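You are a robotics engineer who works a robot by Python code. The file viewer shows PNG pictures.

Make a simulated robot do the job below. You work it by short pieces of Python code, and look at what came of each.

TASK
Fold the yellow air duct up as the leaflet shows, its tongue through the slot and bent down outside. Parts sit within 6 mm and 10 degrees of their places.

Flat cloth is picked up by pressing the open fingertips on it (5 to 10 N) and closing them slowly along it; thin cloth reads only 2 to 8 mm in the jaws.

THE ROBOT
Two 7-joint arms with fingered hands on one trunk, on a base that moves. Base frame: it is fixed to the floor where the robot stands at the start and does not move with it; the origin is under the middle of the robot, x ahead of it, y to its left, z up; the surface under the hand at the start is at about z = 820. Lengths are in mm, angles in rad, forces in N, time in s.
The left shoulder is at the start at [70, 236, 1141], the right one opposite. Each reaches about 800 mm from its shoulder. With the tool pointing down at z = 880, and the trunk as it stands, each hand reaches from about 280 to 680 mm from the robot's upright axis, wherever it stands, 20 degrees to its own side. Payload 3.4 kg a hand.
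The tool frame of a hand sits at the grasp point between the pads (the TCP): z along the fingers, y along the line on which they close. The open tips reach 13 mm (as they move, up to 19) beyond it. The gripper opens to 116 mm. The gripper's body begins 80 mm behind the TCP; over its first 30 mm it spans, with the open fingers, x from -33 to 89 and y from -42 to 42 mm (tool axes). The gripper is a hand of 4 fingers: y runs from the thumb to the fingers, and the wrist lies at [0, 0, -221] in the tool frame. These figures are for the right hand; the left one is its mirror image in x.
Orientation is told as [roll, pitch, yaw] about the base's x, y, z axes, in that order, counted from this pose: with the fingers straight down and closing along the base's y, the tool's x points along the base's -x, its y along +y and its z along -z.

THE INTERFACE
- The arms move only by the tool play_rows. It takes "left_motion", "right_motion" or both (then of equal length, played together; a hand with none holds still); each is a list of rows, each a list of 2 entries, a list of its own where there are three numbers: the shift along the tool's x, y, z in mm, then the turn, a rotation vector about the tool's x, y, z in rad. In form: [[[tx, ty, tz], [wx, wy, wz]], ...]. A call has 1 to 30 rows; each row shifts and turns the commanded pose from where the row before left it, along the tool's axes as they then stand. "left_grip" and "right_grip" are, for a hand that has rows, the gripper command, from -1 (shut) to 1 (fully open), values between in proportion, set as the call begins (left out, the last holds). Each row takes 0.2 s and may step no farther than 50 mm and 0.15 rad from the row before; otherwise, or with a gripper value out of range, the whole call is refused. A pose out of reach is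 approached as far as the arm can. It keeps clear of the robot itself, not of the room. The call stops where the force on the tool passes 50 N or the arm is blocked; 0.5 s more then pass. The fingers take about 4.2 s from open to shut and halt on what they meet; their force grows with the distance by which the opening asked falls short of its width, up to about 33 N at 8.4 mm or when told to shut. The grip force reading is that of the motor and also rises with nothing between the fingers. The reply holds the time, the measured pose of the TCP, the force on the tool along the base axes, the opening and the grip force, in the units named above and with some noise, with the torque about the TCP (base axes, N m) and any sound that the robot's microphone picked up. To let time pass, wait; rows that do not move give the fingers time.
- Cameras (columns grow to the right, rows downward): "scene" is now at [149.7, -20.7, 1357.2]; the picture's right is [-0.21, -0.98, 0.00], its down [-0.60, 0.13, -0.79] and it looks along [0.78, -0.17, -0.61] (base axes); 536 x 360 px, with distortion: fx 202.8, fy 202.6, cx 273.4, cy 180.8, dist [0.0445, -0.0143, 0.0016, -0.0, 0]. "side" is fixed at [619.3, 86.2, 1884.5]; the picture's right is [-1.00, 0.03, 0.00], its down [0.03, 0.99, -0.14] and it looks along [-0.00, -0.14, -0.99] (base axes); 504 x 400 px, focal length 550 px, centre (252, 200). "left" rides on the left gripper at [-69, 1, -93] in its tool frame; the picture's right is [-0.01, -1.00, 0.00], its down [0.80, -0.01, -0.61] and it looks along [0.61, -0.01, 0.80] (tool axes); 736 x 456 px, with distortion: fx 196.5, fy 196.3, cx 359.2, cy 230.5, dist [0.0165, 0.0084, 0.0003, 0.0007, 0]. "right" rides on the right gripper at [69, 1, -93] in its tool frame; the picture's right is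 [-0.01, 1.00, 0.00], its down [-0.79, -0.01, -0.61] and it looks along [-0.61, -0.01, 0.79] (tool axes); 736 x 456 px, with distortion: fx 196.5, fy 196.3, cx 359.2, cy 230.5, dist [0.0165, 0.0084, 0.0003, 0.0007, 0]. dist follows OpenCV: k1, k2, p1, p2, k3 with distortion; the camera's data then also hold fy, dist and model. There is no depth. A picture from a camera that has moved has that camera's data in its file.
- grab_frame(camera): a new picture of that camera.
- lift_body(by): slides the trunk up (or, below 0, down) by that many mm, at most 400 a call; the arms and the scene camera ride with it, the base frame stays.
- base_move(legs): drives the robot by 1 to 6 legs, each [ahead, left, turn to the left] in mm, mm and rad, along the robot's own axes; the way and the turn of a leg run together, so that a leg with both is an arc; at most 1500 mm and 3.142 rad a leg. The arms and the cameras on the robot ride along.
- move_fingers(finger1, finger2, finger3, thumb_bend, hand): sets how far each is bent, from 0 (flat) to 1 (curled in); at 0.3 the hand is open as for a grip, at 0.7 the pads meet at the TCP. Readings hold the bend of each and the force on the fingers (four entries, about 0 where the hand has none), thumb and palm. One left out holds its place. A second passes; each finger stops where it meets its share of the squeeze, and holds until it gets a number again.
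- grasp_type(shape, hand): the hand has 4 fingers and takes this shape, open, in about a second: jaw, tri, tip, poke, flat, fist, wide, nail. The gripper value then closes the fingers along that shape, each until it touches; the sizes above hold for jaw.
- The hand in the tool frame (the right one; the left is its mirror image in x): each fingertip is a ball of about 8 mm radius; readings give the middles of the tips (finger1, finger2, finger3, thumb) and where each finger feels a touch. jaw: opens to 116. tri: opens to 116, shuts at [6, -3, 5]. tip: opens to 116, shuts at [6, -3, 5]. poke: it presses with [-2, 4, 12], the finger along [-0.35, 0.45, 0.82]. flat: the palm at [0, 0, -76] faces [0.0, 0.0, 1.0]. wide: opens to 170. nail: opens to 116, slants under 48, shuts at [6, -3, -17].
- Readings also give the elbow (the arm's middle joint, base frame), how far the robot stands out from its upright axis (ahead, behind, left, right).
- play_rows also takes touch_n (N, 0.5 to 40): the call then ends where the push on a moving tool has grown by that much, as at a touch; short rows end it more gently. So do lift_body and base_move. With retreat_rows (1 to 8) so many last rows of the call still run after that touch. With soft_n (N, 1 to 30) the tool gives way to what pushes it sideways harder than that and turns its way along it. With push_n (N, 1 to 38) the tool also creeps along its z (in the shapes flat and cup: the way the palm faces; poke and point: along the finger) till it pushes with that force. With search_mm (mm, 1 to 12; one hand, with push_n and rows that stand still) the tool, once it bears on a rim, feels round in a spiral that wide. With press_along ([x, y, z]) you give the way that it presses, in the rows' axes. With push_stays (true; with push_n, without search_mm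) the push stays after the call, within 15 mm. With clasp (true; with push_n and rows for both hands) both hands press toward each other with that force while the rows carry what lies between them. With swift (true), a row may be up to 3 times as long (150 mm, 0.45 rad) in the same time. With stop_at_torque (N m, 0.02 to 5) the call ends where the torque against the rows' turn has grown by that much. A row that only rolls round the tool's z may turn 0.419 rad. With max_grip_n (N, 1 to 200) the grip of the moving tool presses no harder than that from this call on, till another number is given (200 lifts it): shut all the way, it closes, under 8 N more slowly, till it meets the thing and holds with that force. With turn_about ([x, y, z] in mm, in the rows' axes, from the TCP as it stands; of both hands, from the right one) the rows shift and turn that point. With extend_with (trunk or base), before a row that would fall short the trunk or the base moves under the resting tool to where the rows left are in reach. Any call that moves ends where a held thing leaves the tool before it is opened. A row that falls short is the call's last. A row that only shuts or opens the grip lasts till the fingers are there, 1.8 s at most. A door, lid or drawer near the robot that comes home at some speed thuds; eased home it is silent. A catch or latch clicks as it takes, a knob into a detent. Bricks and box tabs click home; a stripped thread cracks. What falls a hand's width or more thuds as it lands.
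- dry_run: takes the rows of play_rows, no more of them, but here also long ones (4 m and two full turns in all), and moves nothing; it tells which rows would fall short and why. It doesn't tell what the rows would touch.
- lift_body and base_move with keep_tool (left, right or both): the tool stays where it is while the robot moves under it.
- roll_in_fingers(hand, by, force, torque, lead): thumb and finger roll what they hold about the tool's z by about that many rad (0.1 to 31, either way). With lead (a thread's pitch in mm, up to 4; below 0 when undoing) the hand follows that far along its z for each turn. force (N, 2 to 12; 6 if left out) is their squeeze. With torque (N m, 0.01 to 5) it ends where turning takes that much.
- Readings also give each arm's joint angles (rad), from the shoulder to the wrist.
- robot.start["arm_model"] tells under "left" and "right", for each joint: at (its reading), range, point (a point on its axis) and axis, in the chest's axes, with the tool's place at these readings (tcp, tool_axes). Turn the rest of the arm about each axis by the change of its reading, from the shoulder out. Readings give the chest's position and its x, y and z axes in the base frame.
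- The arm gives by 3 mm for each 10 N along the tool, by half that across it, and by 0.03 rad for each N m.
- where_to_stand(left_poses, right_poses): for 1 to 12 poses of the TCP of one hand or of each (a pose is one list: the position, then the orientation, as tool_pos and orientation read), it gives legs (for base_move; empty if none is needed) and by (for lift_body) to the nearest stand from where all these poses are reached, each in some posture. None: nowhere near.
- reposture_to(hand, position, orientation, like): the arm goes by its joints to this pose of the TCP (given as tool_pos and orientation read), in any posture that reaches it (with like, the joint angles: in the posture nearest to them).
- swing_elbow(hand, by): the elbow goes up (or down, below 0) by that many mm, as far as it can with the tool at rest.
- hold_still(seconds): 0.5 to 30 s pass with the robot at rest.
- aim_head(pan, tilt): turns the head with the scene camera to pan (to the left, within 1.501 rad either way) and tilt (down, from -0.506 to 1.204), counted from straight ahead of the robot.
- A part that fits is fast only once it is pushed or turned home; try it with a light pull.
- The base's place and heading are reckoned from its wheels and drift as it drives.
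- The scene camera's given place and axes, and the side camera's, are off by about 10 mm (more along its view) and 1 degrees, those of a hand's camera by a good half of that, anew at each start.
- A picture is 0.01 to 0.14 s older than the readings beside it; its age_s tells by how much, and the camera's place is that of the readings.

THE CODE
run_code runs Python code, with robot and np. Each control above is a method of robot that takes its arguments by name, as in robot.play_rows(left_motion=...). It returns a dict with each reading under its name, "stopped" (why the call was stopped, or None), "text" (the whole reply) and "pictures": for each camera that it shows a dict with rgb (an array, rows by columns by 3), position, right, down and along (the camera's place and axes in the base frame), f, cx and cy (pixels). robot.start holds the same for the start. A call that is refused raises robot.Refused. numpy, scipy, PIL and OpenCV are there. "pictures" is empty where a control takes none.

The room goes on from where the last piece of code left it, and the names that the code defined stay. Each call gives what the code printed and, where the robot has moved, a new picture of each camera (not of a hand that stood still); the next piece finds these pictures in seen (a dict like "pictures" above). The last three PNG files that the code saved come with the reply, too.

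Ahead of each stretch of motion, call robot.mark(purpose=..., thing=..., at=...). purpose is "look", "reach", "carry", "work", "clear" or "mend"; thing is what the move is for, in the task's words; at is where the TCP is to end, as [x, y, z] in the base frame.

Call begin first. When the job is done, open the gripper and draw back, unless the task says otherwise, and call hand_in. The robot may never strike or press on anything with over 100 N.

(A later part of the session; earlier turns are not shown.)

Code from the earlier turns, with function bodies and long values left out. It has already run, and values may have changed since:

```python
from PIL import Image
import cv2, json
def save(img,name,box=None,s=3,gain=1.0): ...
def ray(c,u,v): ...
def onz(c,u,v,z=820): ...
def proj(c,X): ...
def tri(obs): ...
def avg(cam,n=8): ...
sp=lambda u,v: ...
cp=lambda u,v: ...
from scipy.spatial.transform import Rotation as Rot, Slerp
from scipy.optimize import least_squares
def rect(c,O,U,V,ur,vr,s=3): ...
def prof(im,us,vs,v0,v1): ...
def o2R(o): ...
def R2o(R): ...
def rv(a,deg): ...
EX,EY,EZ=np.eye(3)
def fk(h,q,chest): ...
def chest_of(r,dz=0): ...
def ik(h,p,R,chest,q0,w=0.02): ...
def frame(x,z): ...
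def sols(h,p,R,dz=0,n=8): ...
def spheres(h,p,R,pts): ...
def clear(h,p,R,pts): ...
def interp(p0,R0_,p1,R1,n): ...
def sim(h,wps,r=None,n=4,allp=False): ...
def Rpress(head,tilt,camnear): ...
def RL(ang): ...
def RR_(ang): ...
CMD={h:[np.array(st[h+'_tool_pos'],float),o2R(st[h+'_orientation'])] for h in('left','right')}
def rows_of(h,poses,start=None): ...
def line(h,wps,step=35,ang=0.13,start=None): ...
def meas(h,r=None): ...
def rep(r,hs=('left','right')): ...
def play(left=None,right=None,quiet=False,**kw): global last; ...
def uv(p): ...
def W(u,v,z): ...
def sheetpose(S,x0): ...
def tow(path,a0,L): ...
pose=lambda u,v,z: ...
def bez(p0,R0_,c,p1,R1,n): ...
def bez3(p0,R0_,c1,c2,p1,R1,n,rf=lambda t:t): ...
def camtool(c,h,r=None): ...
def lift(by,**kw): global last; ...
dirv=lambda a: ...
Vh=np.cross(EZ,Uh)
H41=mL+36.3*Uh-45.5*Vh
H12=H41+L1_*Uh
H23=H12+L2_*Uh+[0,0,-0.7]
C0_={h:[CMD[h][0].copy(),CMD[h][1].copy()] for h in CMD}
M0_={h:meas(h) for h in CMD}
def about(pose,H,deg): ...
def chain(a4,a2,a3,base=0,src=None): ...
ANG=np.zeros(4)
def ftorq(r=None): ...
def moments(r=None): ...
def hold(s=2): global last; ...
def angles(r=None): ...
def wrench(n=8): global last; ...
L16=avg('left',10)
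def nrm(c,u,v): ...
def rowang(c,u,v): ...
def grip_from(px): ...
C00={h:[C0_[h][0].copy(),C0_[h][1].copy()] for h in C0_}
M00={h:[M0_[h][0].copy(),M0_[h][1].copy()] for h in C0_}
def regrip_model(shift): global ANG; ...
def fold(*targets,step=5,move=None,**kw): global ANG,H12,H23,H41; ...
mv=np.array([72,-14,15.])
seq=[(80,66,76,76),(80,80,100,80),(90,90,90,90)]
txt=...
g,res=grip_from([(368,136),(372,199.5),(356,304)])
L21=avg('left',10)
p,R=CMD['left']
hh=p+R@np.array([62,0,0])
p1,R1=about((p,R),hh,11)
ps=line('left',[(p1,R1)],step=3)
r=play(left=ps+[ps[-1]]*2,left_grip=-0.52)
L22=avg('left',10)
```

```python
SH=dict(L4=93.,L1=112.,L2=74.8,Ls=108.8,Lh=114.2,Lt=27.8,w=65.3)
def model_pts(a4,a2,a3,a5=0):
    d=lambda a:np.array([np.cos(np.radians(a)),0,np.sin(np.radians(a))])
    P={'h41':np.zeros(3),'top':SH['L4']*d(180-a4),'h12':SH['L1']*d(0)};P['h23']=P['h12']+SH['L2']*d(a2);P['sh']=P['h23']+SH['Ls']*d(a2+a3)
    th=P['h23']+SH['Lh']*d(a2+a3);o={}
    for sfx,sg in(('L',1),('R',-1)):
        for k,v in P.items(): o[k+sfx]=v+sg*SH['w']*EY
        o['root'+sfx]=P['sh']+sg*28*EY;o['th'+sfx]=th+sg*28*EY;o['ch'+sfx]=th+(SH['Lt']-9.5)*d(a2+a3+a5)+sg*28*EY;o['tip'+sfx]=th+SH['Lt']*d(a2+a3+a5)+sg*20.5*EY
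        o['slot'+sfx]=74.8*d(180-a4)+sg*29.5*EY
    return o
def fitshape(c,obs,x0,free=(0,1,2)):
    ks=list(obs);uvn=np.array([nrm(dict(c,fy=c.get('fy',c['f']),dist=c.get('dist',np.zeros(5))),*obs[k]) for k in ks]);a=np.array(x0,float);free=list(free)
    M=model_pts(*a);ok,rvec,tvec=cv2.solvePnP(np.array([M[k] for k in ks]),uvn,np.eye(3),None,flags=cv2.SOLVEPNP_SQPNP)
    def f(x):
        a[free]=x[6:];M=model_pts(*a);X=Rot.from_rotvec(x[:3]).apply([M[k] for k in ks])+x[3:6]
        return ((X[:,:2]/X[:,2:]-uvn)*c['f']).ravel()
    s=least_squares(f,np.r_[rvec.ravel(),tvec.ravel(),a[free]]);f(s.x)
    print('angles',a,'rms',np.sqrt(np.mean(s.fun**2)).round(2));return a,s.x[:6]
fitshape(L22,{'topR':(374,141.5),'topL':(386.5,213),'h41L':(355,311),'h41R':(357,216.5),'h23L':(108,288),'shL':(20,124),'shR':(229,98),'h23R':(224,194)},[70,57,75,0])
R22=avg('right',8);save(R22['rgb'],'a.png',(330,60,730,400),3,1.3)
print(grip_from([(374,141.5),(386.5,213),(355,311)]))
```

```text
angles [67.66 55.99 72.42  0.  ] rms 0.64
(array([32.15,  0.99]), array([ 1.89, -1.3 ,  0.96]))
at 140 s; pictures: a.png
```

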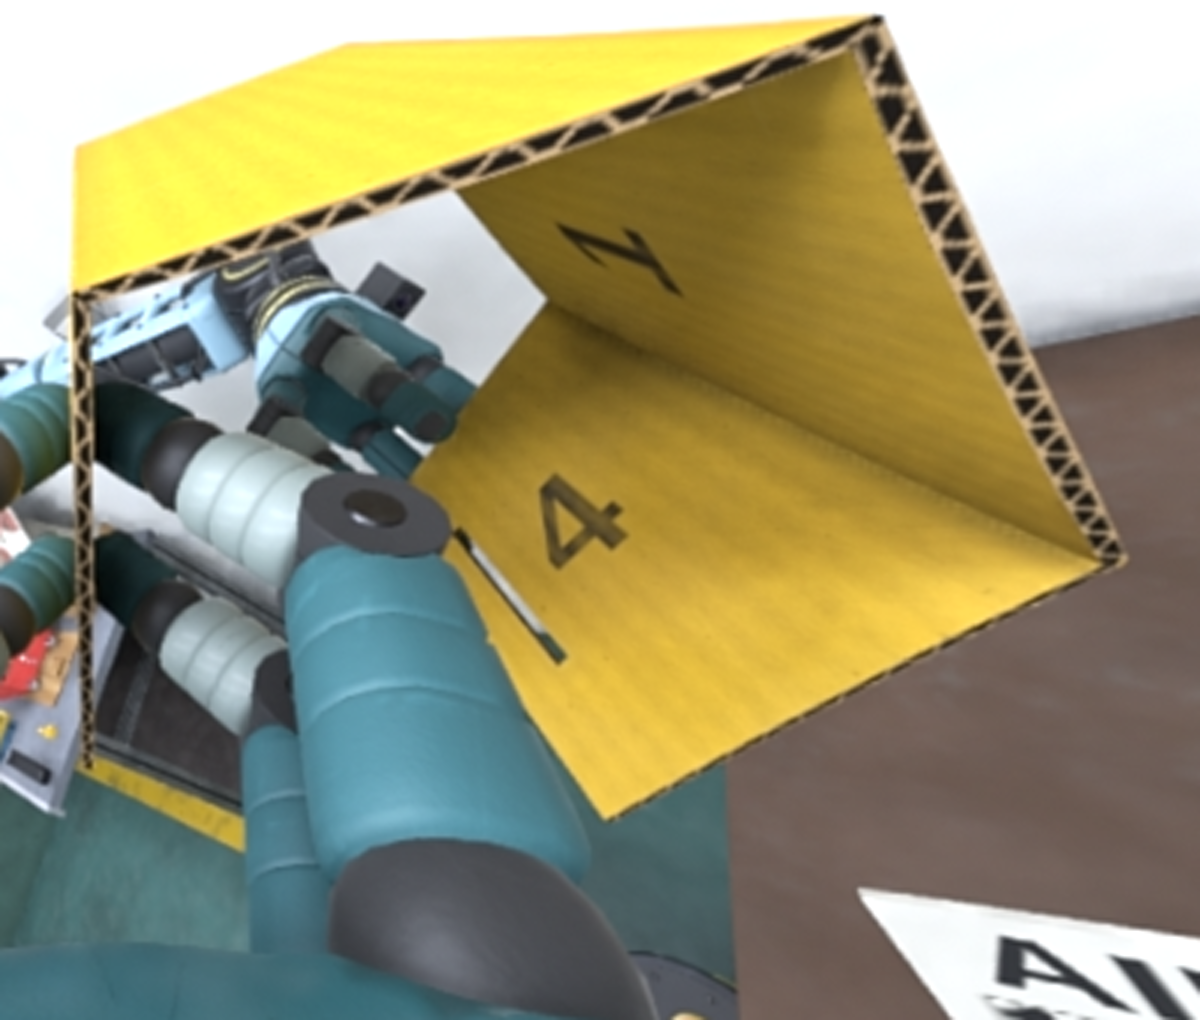

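```python
p,R=CMD['left'];hh=p+R@np.array([68,0,0])
p1,R1=about((p,R),hh,15)
r=play(left=line('left',[(p1,R1)],step=4))
L23=avg('left',10);save(L23['rgb'][0:340,0:460],'a.png',None,3,1.4)
R23=avg('right',8);save(R23['rgb'],'b.png',(330,40,730,400),3,1.3)
```

```text
t 141.8 stopped None []
  left [ 434.8   54.6 1207.1] dcmd [-0.16 -1.17  0.29] [-0.18 -0.17  0.06] F [0.3, -0.4, 0.1] T [0.01, -0.01, 0.04] open 28.7 0.0 [0.0, 0.0, 0.0, 0.1, 0.0, 0.1]
    tips [[-18.8, 21.5, 3.4], [19.0, 21.2, 3.6], [19.5, -22.5, 3.4], [-18.3, -22.0, 4.6]] q [0.878, 0.89, -1.269, 1.564, -0.293, 1.1, 0.819] elb [226.7, 431.9, 1293.3] wall 65 wrist leaf 186 body table 335 body chest z 1411.4
at 142 s; pictures: scene, left, side, a.png, b.png
```

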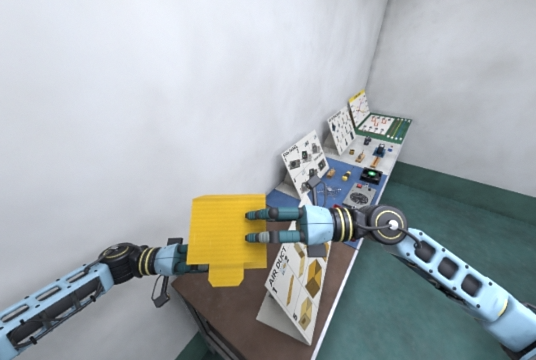

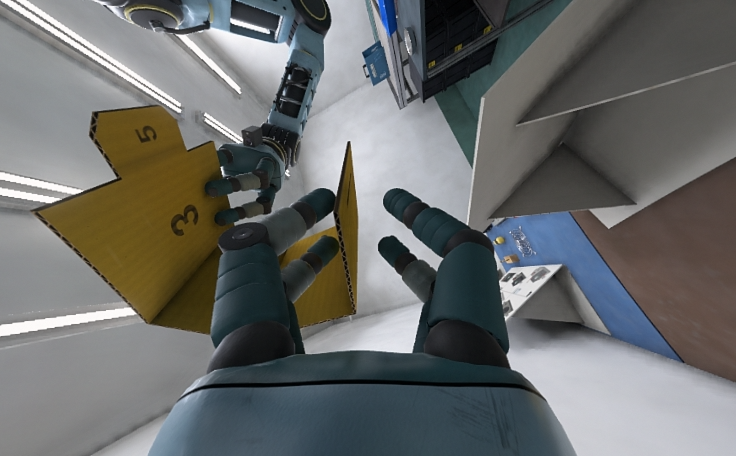

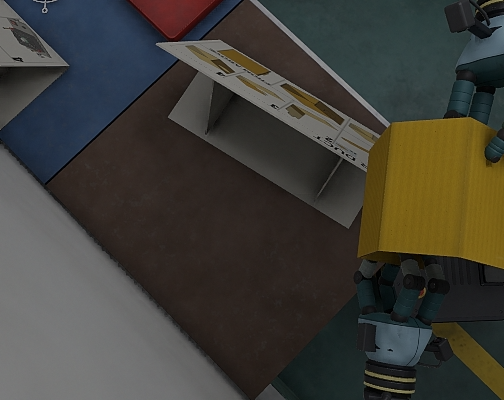

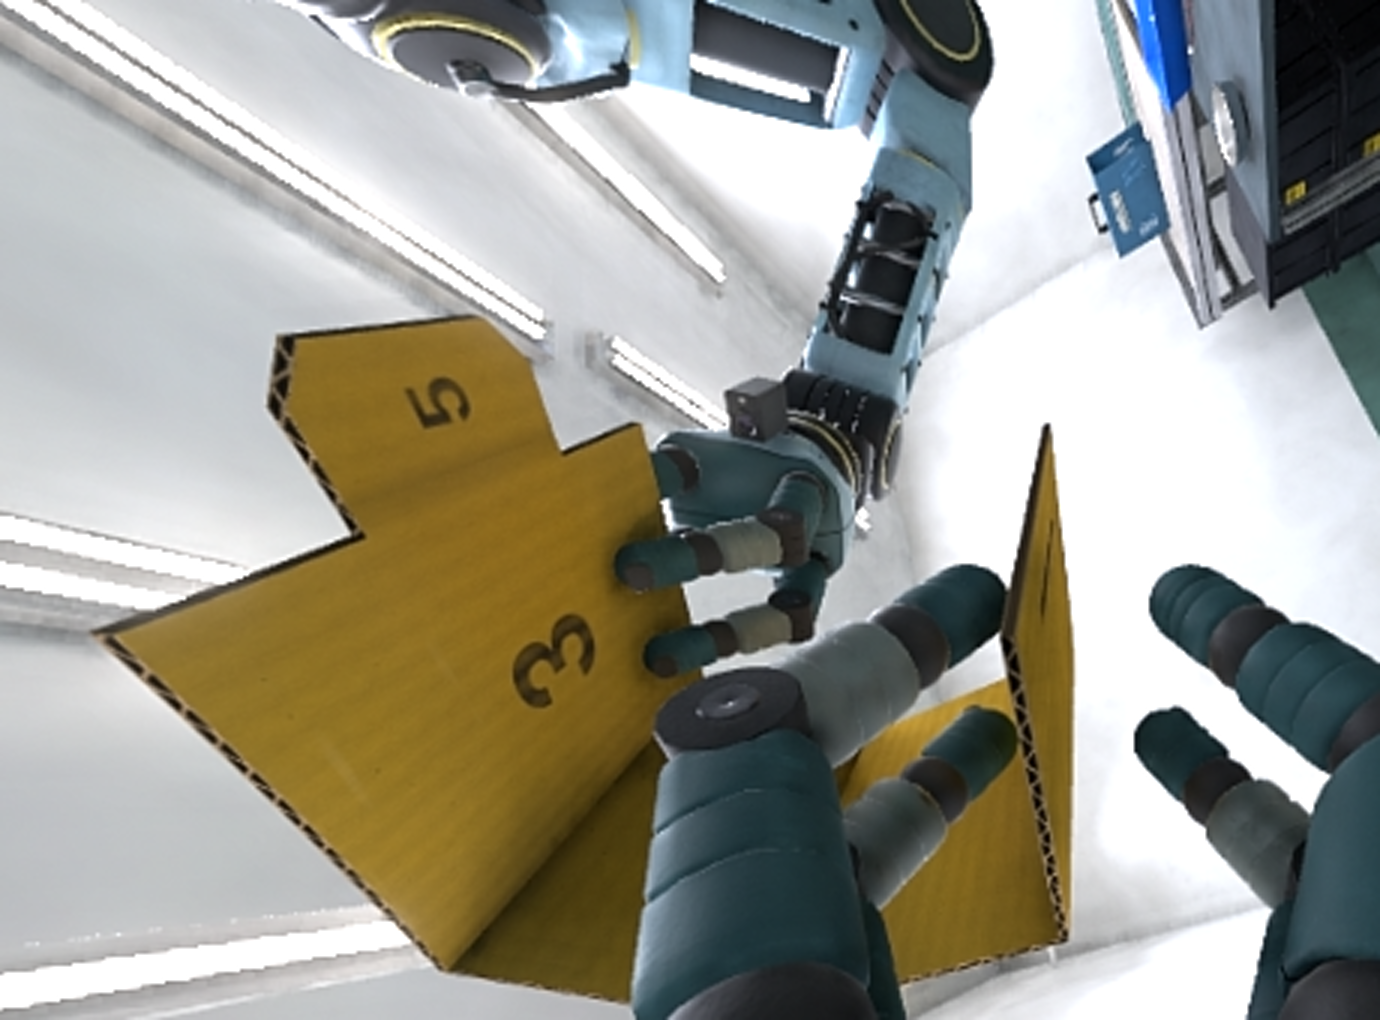

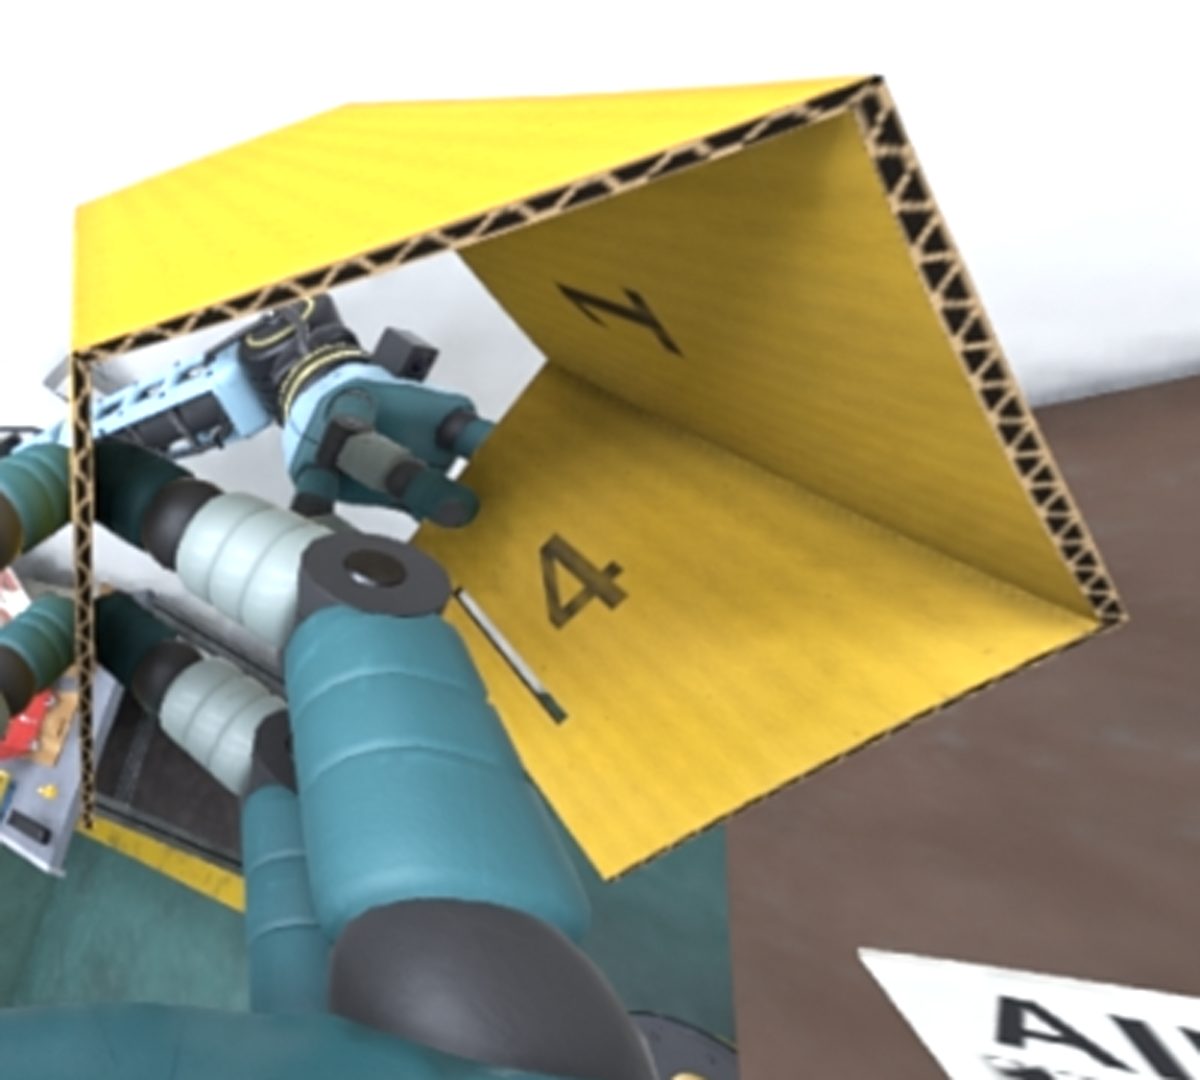

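```python
g,res=grip_from([(348.5,141),(336,213),(354.5,313.5)]);print(g,res)
p,R=CMD['left'];p1=p+R@np.array([g[0]+1.0,4.0,g[1]-0.5]);R1=rv(-Vh,-4.3)@R
r=play(left=bez(p,R,p+R@np.array([10,6,0]),p1,R1,6),left_grip=-0.75)
L24=avg('left',10);save(np.hstack([L16['rgb'][90:330,310:410],L24['rgb'][90:330,310:410]]),'a.png',None,5,1.4)
```

```text
[30.56 -1.8 ] [ 1.52 -1.03  0.77]
t 143.4 stopped None []
  left [ 461.8   51.6 1225.3] dcmd [ 0.39 -1.82  0.82] [ 0.07 -0.04  0.04] F [0.0, 0.3, 0.6] T [-0.03, 0.0, 0.03] open 13.8 0.0 [0.0, 0.0, 0.0, 0.1, 0.0, 0.1]
    tips [[-18.4, 15.3, 3.4], [19.5, 14.4, 4.2], [18.0, -15.7, 4.4], [-18.7, -14.5, 5.2]] q [0.956, 0.833, -1.278, 1.471, -0.29, 1.134, 0.948] elb [244.8, 422.4, 1298.7] wall 46 wrist leaf 200 body table 349 wrist chest z 1410.5
at 143 s; pictures: scene, left, side, a.png
```

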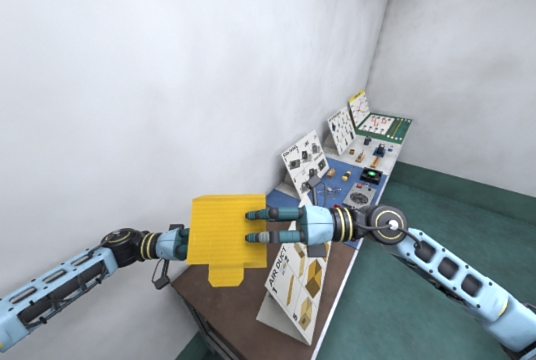

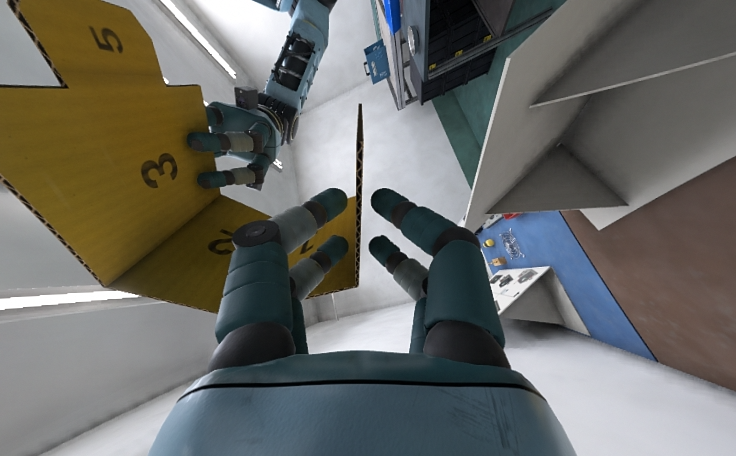

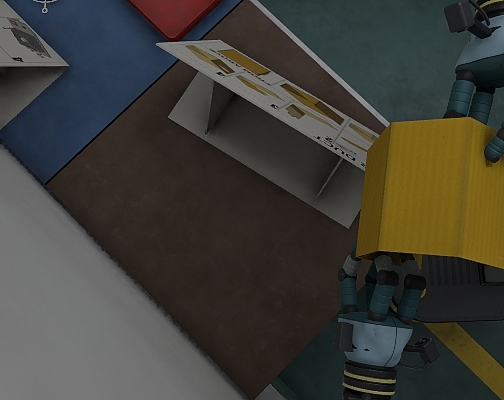

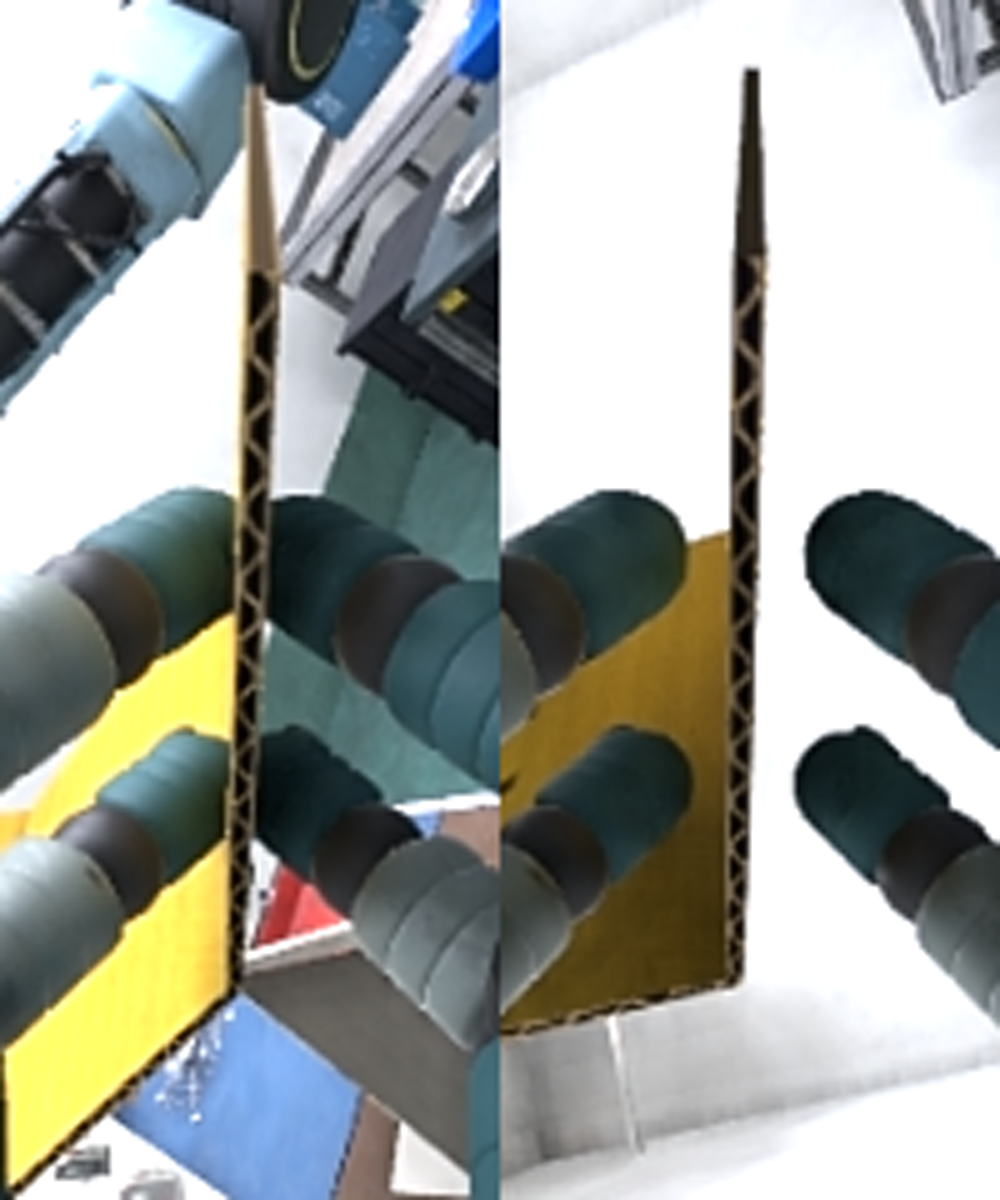

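```python
r=play(left=[tuple(CMD['left'])]*5,left_grip=-1,quiet=True)
L25=avg('left',8)
def findrows(c):
    im=c['rgb'];save(np.hstack([L16['rgb'][90:330,310:410],im[90:330,310:410]]),'c.png',None,4,1.4)
findrows(L25)
g,res=grip_from([(360,103.5),(360,141),(357,286.5)]);print(g,res)
regrip_model(g[0])
off=CMD['left'][0]-chain(*ANG)[0][0];off-=Vh*(off@Vh)
H41=H41+off;H12=H12+off;H23=H23+off
for D_ in(C0_,M0_,C00,M00):
    for h in D_: D_[h][0]=D_[h][0]+off
def ins(gap,delta,e=0,base=0):
    def f(x):
        M=model_pts(*x);sl=(74.8+e)*M['topL'][[0,2]]/93;d=np.array([np.cos(np.radians(x[1]+x[2])),np.sin(np.radians(x[1]+x[2]))])
        return [*(M['tipL'][[0,2]]+gap*d-sl),x.sum()-270+delta]
    return np.r_[least_squares(f,[70,85,97]).x,base]
t=ins(7,20,0,5);print(t,H41)
mv=np.array([415,20,1225])-H41
tm=ins(25,35,6,25);print(tm)
for k in np.linspace(0,1,6):
    for a,b in((ANG,tm),(tm,t)):
        x=a+(b-a)*k;M=model_pts(*x[:3]);n=np.array([np.sin(np.radians(x[0])),0,np.cos(np.radians(x[0]))]);print(round(M['tipL']@n),end=' ')
robot.mark(purpose='work',thing='air duct, fold wall 4 up and thread the tongue through the slot',at=(chain(90,90,90,5)[0][0]+mv).tolist())
txt=robot.dry_run(**{h+'_motion':rows_of(h,[(chain(*s)[i][0]+mv*w,chain(*s)[i][1]) for s,w in((tm,.72),(t,1))]) for i,h in enumerate(('left','right'))})['text'];print(txt)
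if txt.startswith('every'):
    r=fold(tm,t,move=mv,step=4)
    L26=avg('left',10);R26=avg('right',12)
    save(L26['rgb'],'a.png',(220,50,420,250),5,1.2);save(R26['rgb'],'b.png',(310,230,410,330),10,1.2)
```

```text
[-1.27  0.17] [ 0.99 -0.45  0.13]
dv 3.3178953641568527 ANG [67.62 57.64 70.54 89.82] offset [-30.47   5.26  -2.46]
[68.14 83.03 98.82  5.  ] [ 484.3    -2.08 1236.46]
[50.87 87.27 96.87 25.  ]
126 20 103 18 81 15 59 12 39 10 20 7 every row is in reach
left fingertips at the last pose, as now bent (base frame): [[407.0, 69.0, 1276.0], [423.0, 66.0, 1242.0], [412.0, 69.0, 1236.0], [397.0, 72.0, 1270.0]]
right fingertips at the last pose, as now bent (base frame): [[492.0, -33.0, 1302.0], [455.0, -26.0, 1297.0], [454.0, -26.0, 1309.0], [491.0, -33.0, 1314.0]]
t 150.6 stopped None []
  left [ 409.7   72.  1256.6] dcmd [ 0.38 -0.53  0.68] [-0.   -0.12  0.43] F [0.6, -1.9, -0.5] T [0.06, -0.04, 0.01] open 0.0 32.7 [31.3, 29.9, 29.0, 0.0, 32.1, 0.0]
    tips [[-19.2, 8.1, 3.9], [18.5, 6.6, 4.6], [18.7, -5.4, 2.6], [-17.7, -4.0, 3.0]] q [1.176, 1.084, -1.571, 1.787, -0.072, 1.023, 2.316] elb [209.8, 463.4, 1354.3] wall 73 wrist leaf 225 body table 385 body chest z 1410.8
  right [ 472.4  -32.7 1303.8] dcmd [0.63 0.31 0.5 ] [-0.05  0.1  -0.07] F [0.4, 2.4, 0.1] T [0.0, 0.01, -0.21] open 3.3 33.3 [32.4, 29.0, 29.9, 0.0, 31.6, 0.1]
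    tips [[19.0, 3.5, 2.5], [-19.6, 4.1, 3.9], [-18.4, -7.7, 2.9], [18.5, -8.8, 3.5]] q [0.419, 0.721, -0.483, 1.932, -1.025, 0.813, -1.239] elb [179.6, -408.0, 1225.2] wall 346 cam leaf 170 body table 399 fore chest z 1410.8
angles [68.68 82.99 98.51  5.37] finger torque [-0.032, 0.032]
at 151 s; pictures: scene, right, left, side, c.png, a.png, b.png
```

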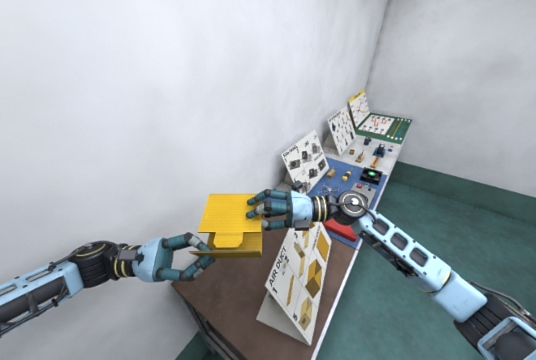

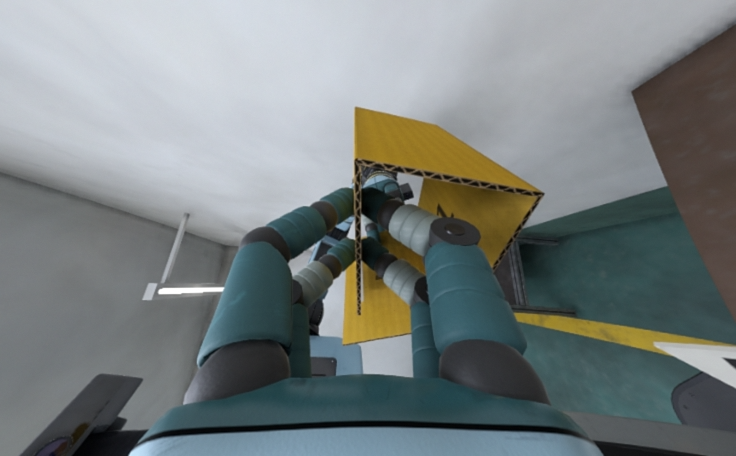

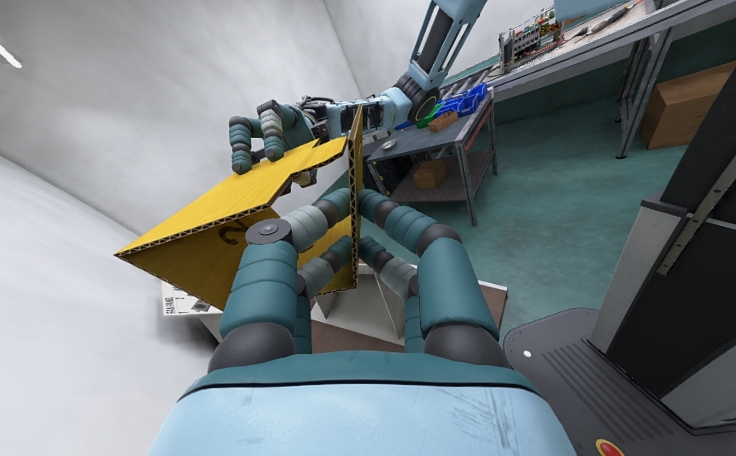

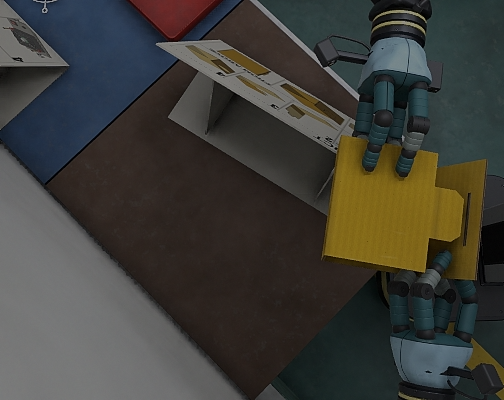

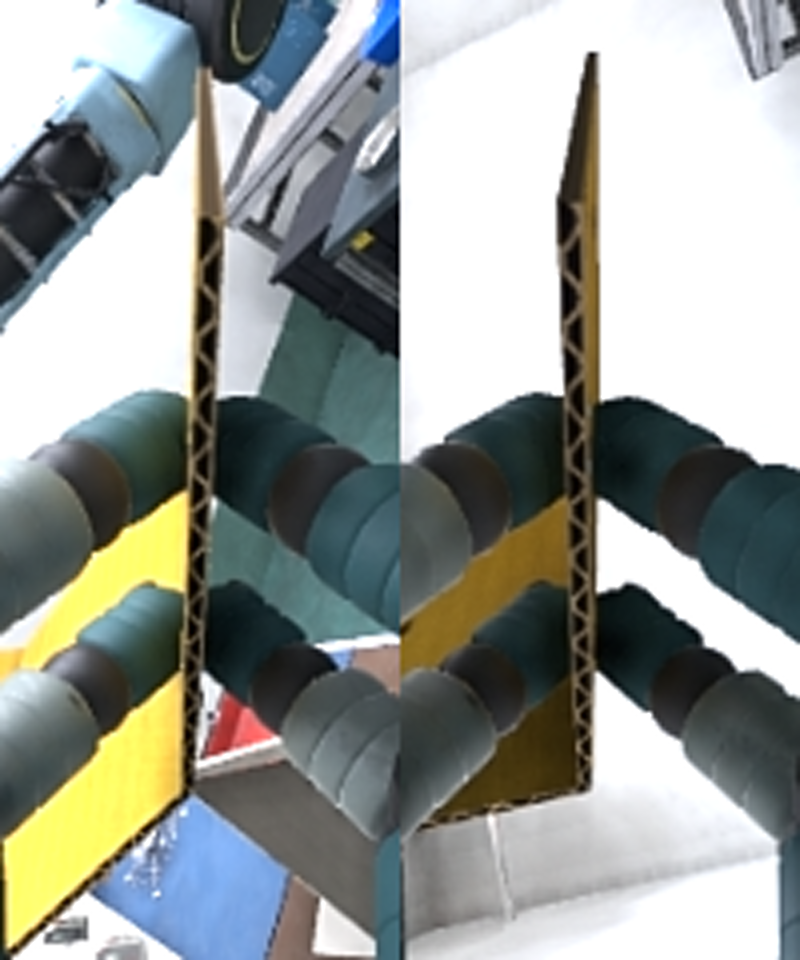

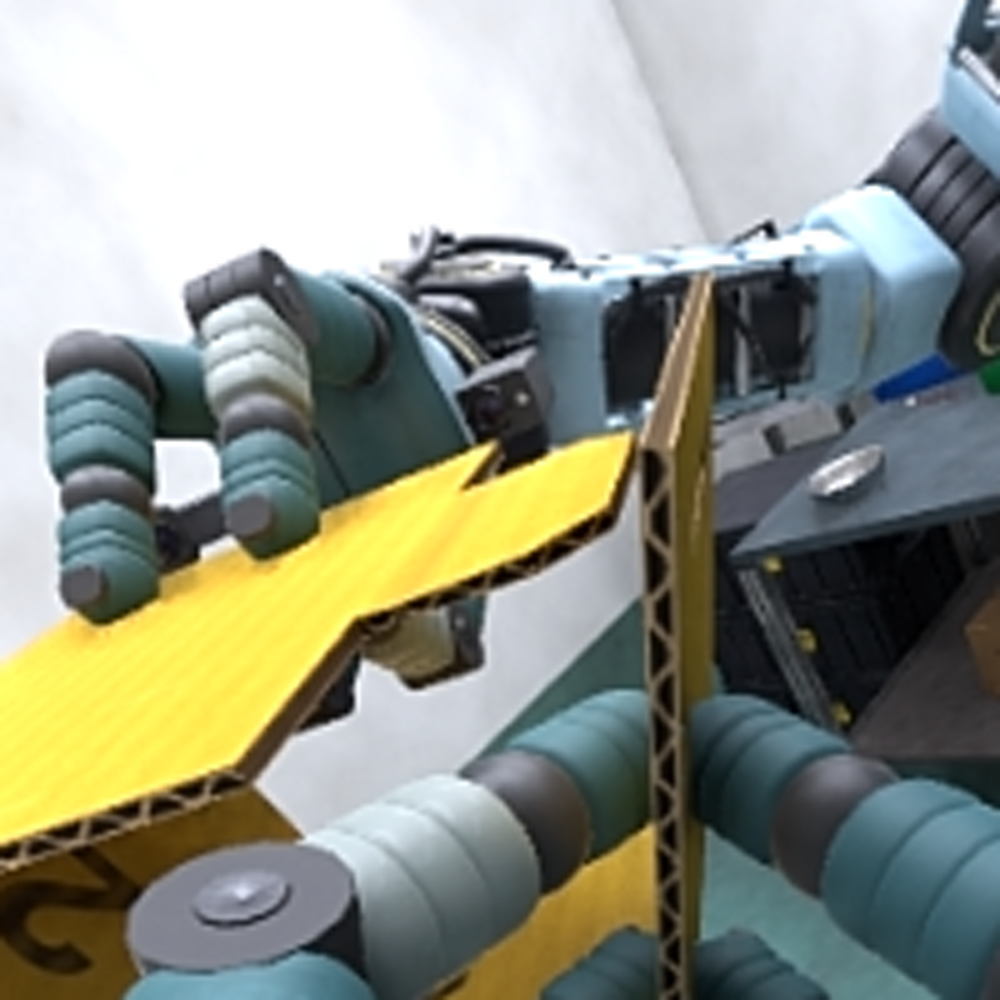

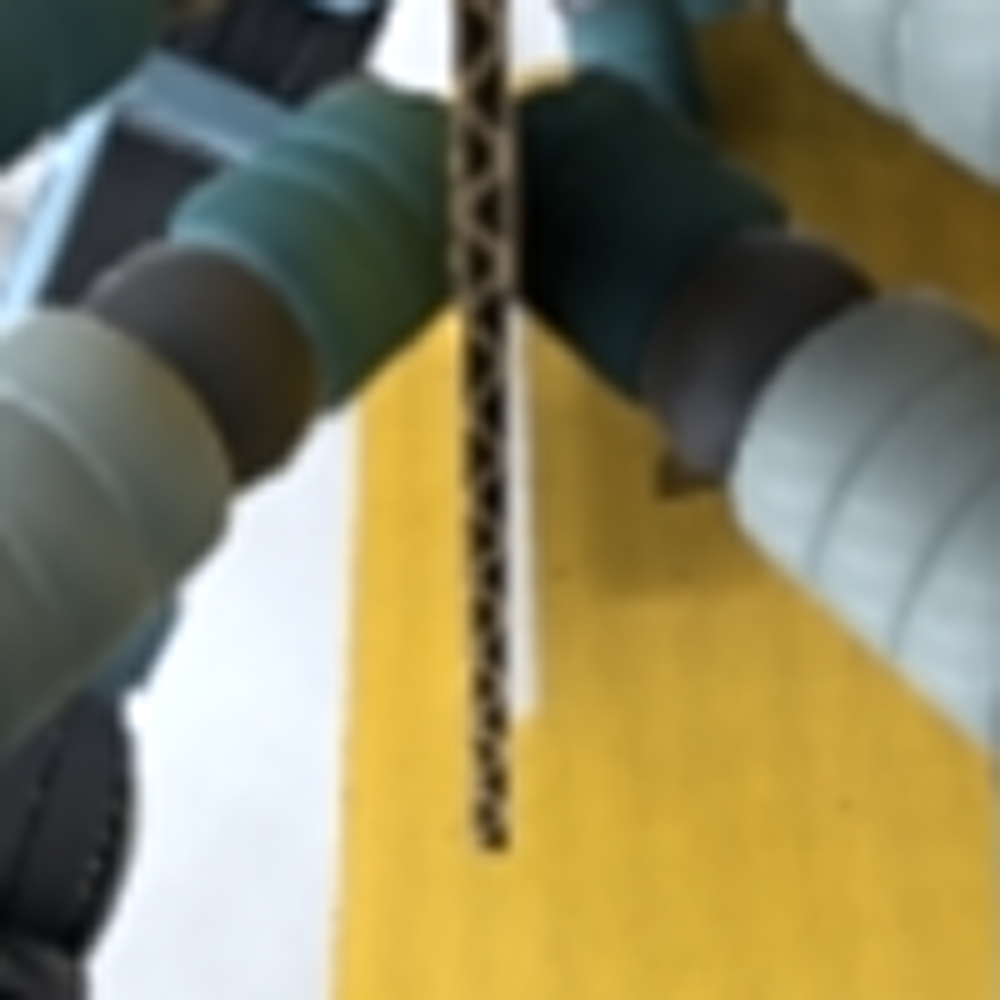

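```python
C0_['left'][0]=C0_['left'][0]-1.0*Vh
r=fold(ins(3,17,-3.5,5),step=1.5)
def look():
    global Lc,Rc_
    Lc=avg('left',10);Rc_=avg('right',12)
    a=cv2.resize(np.clip(Lc['rgb'][95:195,300:420]*1.2,0,255).astype(np.uint8),None,fx=8,fy=8,interpolation=cv2.INTER_CUBIC)
    b=cv2.resize(np.clip(Rc_['rgb'][230:330,335:385]*1.2,0,255).astype(np.uint8),None,fx=8,fy=8,interpolation=cv2.INTER_CUBIC)
    Image.fromarray(np.hstack([a,b])).save('a.png')
look()
```

```text
t 151.5 stopped None []
  left [ 409.3   71.8 1256.2] dcmd [-0.92  0.44 -0.21] [-0.2  -0.07  0.21] F [0.4, -0.7, 0.0] T [0.07, -0.01, 0.06] open 0.0 32.8 [31.6, 29.7, 29.1, 0.0, 32.5, 0.1]
    tips [[-19.2, 8.1, 3.9], [18.5, 6.6, 4.6], [18.7, -5.4, 2.6], [-17.7, -4.0, 3.0]] q [1.182, 1.077, -1.576, 1.782, -0.066, 1.026, 2.349] elb [215.1, 465.3, 1351.5] wall 73 wrist leaf 225 body table 385 body chest z 1410.8
  right [ 471.7  -32.8 1303.1] dcmd [0.3  0.15 0.66] [-0.18  0.05 -0.26] F [0.1, 1.0, 1.0] T [-0.05, 0.01, -0.14] open 3.3 32.7 [31.6, 29.7, 30.4, 0.1, 31.2, 0.1]
    tips [[19.0, 3.5, 2.5], [-19.6, 4.1, 3.9], [-18.4, -7.7, 2.9], [18.5, -8.8, 3.5]] q [0.417, 0.721, -0.48, 1.936, -1.03, 0.815, -1.255] elb [179.6, -408.0, 1225.2] wall 347 cam leaf 170 body table 399 fore chest z 1410.8
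angles [ 71.3   81.77 100.2    5.99] finger torque [-0.028, 0.021]
at 152 s; pictures: scene, side, a.png
```

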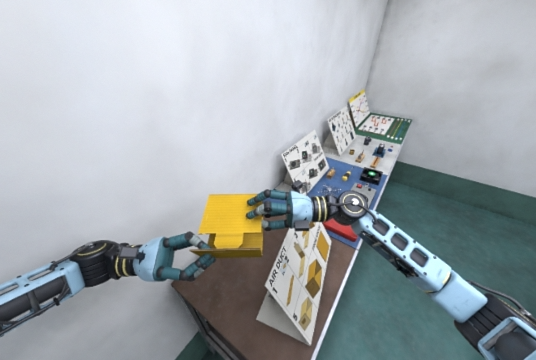

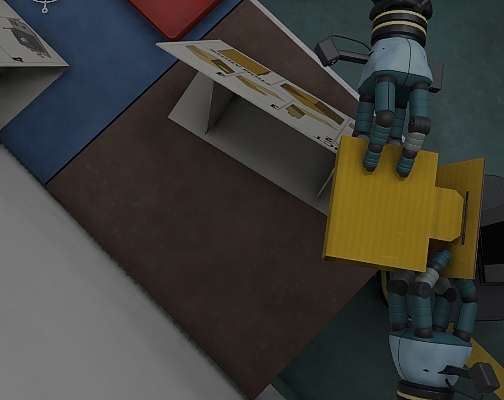

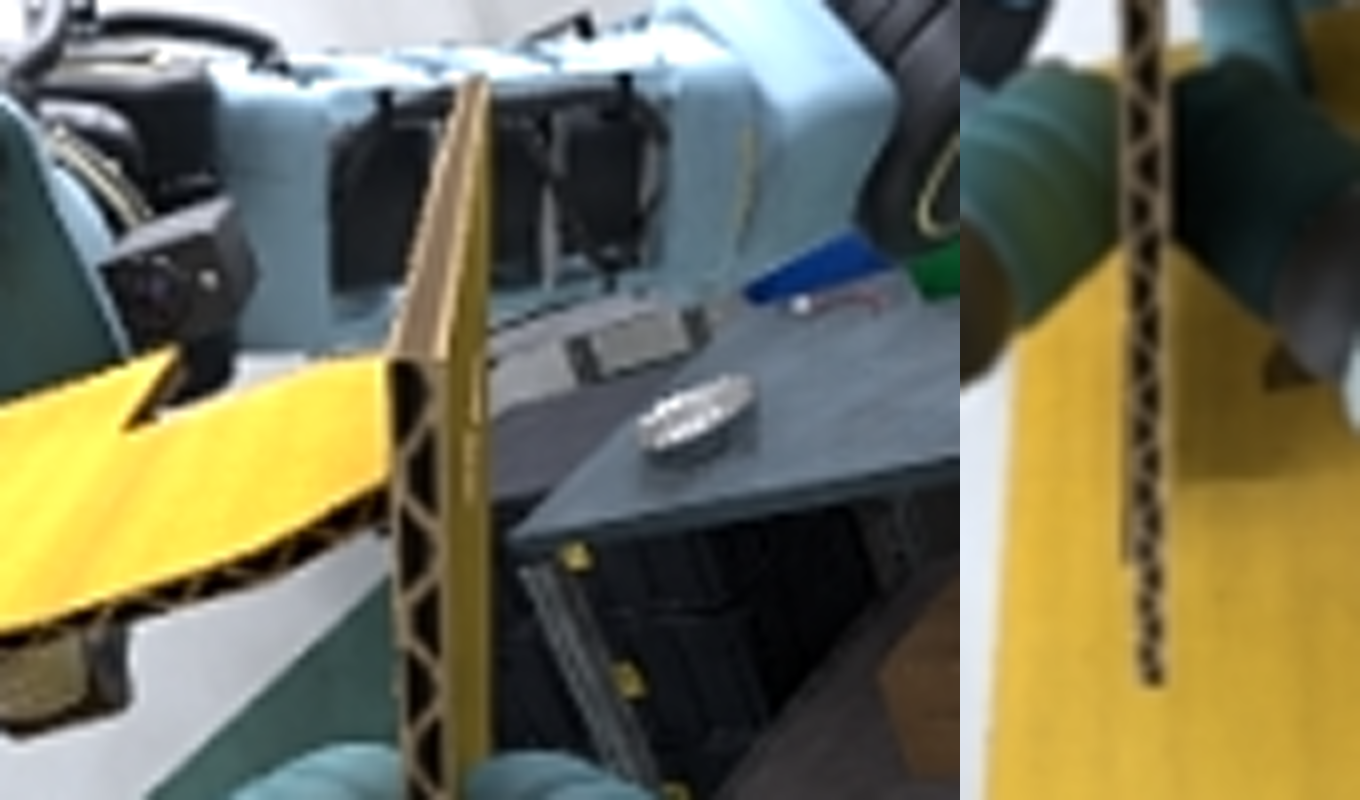

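```python
r=fold(ins(-2,14.5,-3.4,5),ins(-8,11.5,-3.3,5),step=0.9,touch_n=3)
look()
```

```text
t 153.4 stopped stopped in row 7 (left hand): the force on the tool changed by as much as was asked; the commanded pose now lies on the row's line, as far along as the tool got []
  left [ 410.6   71.2 1256.5] dcmd [0. 0. 0.] [0. 0. 0.] F [-1.7, -1.5, -0.2] T [0.05, -0.09, -0.02] open 0.0 32.9 [31.9, 29.9, 28.6, 0.1, 34.7, 0.0]
    tips [[-19.2, 8.1, 3.9], [18.5, 6.6, 4.6], [18.7, -5.4, 2.6], [-17.2, -4.1, 3.6]] q [1.194, 1.079, -1.588, 1.78, -0.063, 1.026, 2.416] elb [213.6, 461.5, 1352.3] wall 72 wrist leaf 225 body table 385 body chest z 1410.8
  right [ 471.6  -33.2 1302.8] dcmd [0. 0. 0.] [0. 0. 0.] F [1.1, 0.2, -0.1] T [0.0, 0.03, -0.19] open 3.3 32.6 [32.1, 29.2, 30.5, 0.0, 31.1, 0.0]
    tips [[19.0, 3.5, 2.5], [-18.8, 4.1, 2.8], [-18.4, -7.7, 2.9], [18.5, -8.8, 3.5]] q [0.408, 0.728, -0.48, 1.95, -1.035, 0.801, -1.246] elb [177.6, -410.6, 1226.6] wall 348 cam leaf 170 body table 399 fore chest z 1410.8
angles [ 75.23  81.07 100.64   6.08] finger torque [-0.078, 0.044]
at 153 s; pictures: scene, left, side, a.png
```

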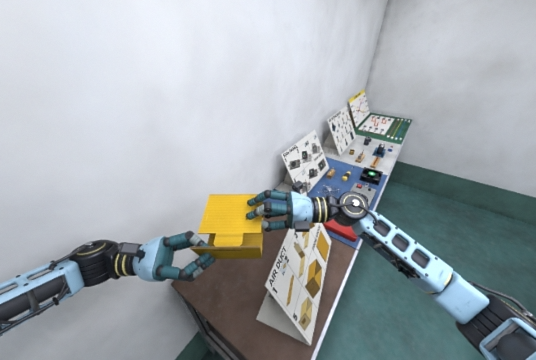

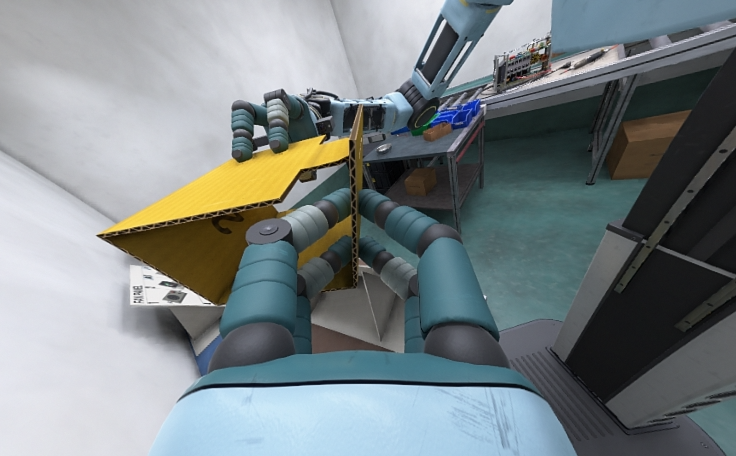

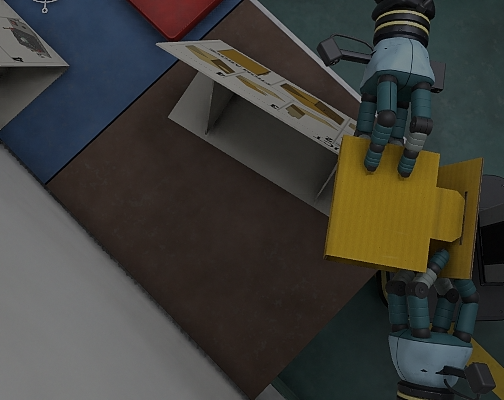

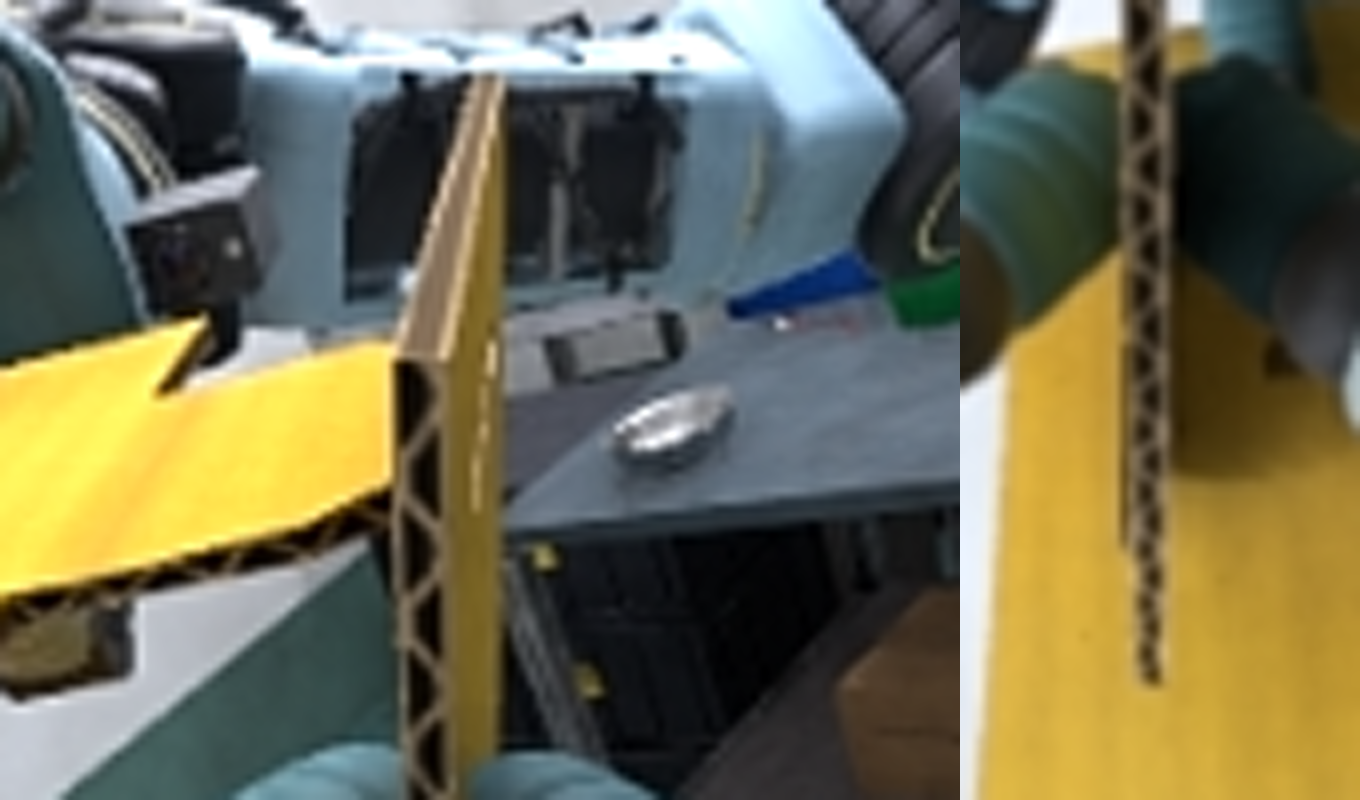

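```python
a_,b_,c_=ins(3,17,-3.5,5),ins(-2,14.5,-3.4,5),ins(-8,11.5,-3.3,5);print(a_,b_,c_)
k=(74.2-a_[0])/(b_[0]-a_[0]);ANG=a_+(b_-a_)*k;print(k)
for i,h in enumerate(('left','right')): CMD[h]=list(chain(*ANG)[i]);print(meas(h)[0]-CMD[h][0])
r=fold(ins(0.5,15,-2.0,5),step=1.0)
look()
```

```text
[70.13 83.41 99.46  5.  ] [72.96 84.68 97.86  5.  ] [76.29 86.21 96.01  5.  ]
1.440874909660921
[-1.84  0.23 -0.79]
[ 2.62 -0.67 -0.09]
t 154.3 stopped None []
  left [ 410.4   70.2 1256.5] dcmd [-1.48 -0.87 -0.58] [-0.11  0.37  0.16] F [-0.4, -0.3, -0.7] T [0.11, -0.01, 0.01] open 0.0 33.1 [33.2, 29.3, 29.0, 0.0, 33.7, 0.0]
    tips [[-19.2, 8.1, 3.9], [18.5, 6.6, 4.6], [18.7, -5.4, 2.6], [-17.2, -4.1, 3.6]] q [1.19, 1.073, -1.585, 1.778, -0.061, 1.025, 2.407] elb [212.6, 462.7, 1356.3] wall 73 wrist leaf 224 body table 385 body chest z 1410.8
  right [ 473.   -33.7 1303.7] dcmd [ 0.95 -0.64  0.39] [-0.16 -0.2  -0.3 ] F [0.5, 0.3, 0.2] T [-0.01, 0.05, -0.07] open 3.3 32.9 [31.6, 29.9, 30.6, 0.0, 31.1, 0.0]
    tips [[19.0, 3.5, 2.5], [-18.8, 4.1, 2.8], [-18.4, -7.7, 2.9], [18.5, -8.8, 3.5]] q [0.419, 0.724, -0.483, 1.934, -1.028, 0.813, -1.241] elb [180.2, -407.4, 1224.7] wall 347 cam leaf 170 body table 399 fore chest z 1410.8
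angles [ 75.08  79.79 101.1    6.27] finger torque [-0.015, 0.023]
at 154 s; pictures: scene, side, a.png
```

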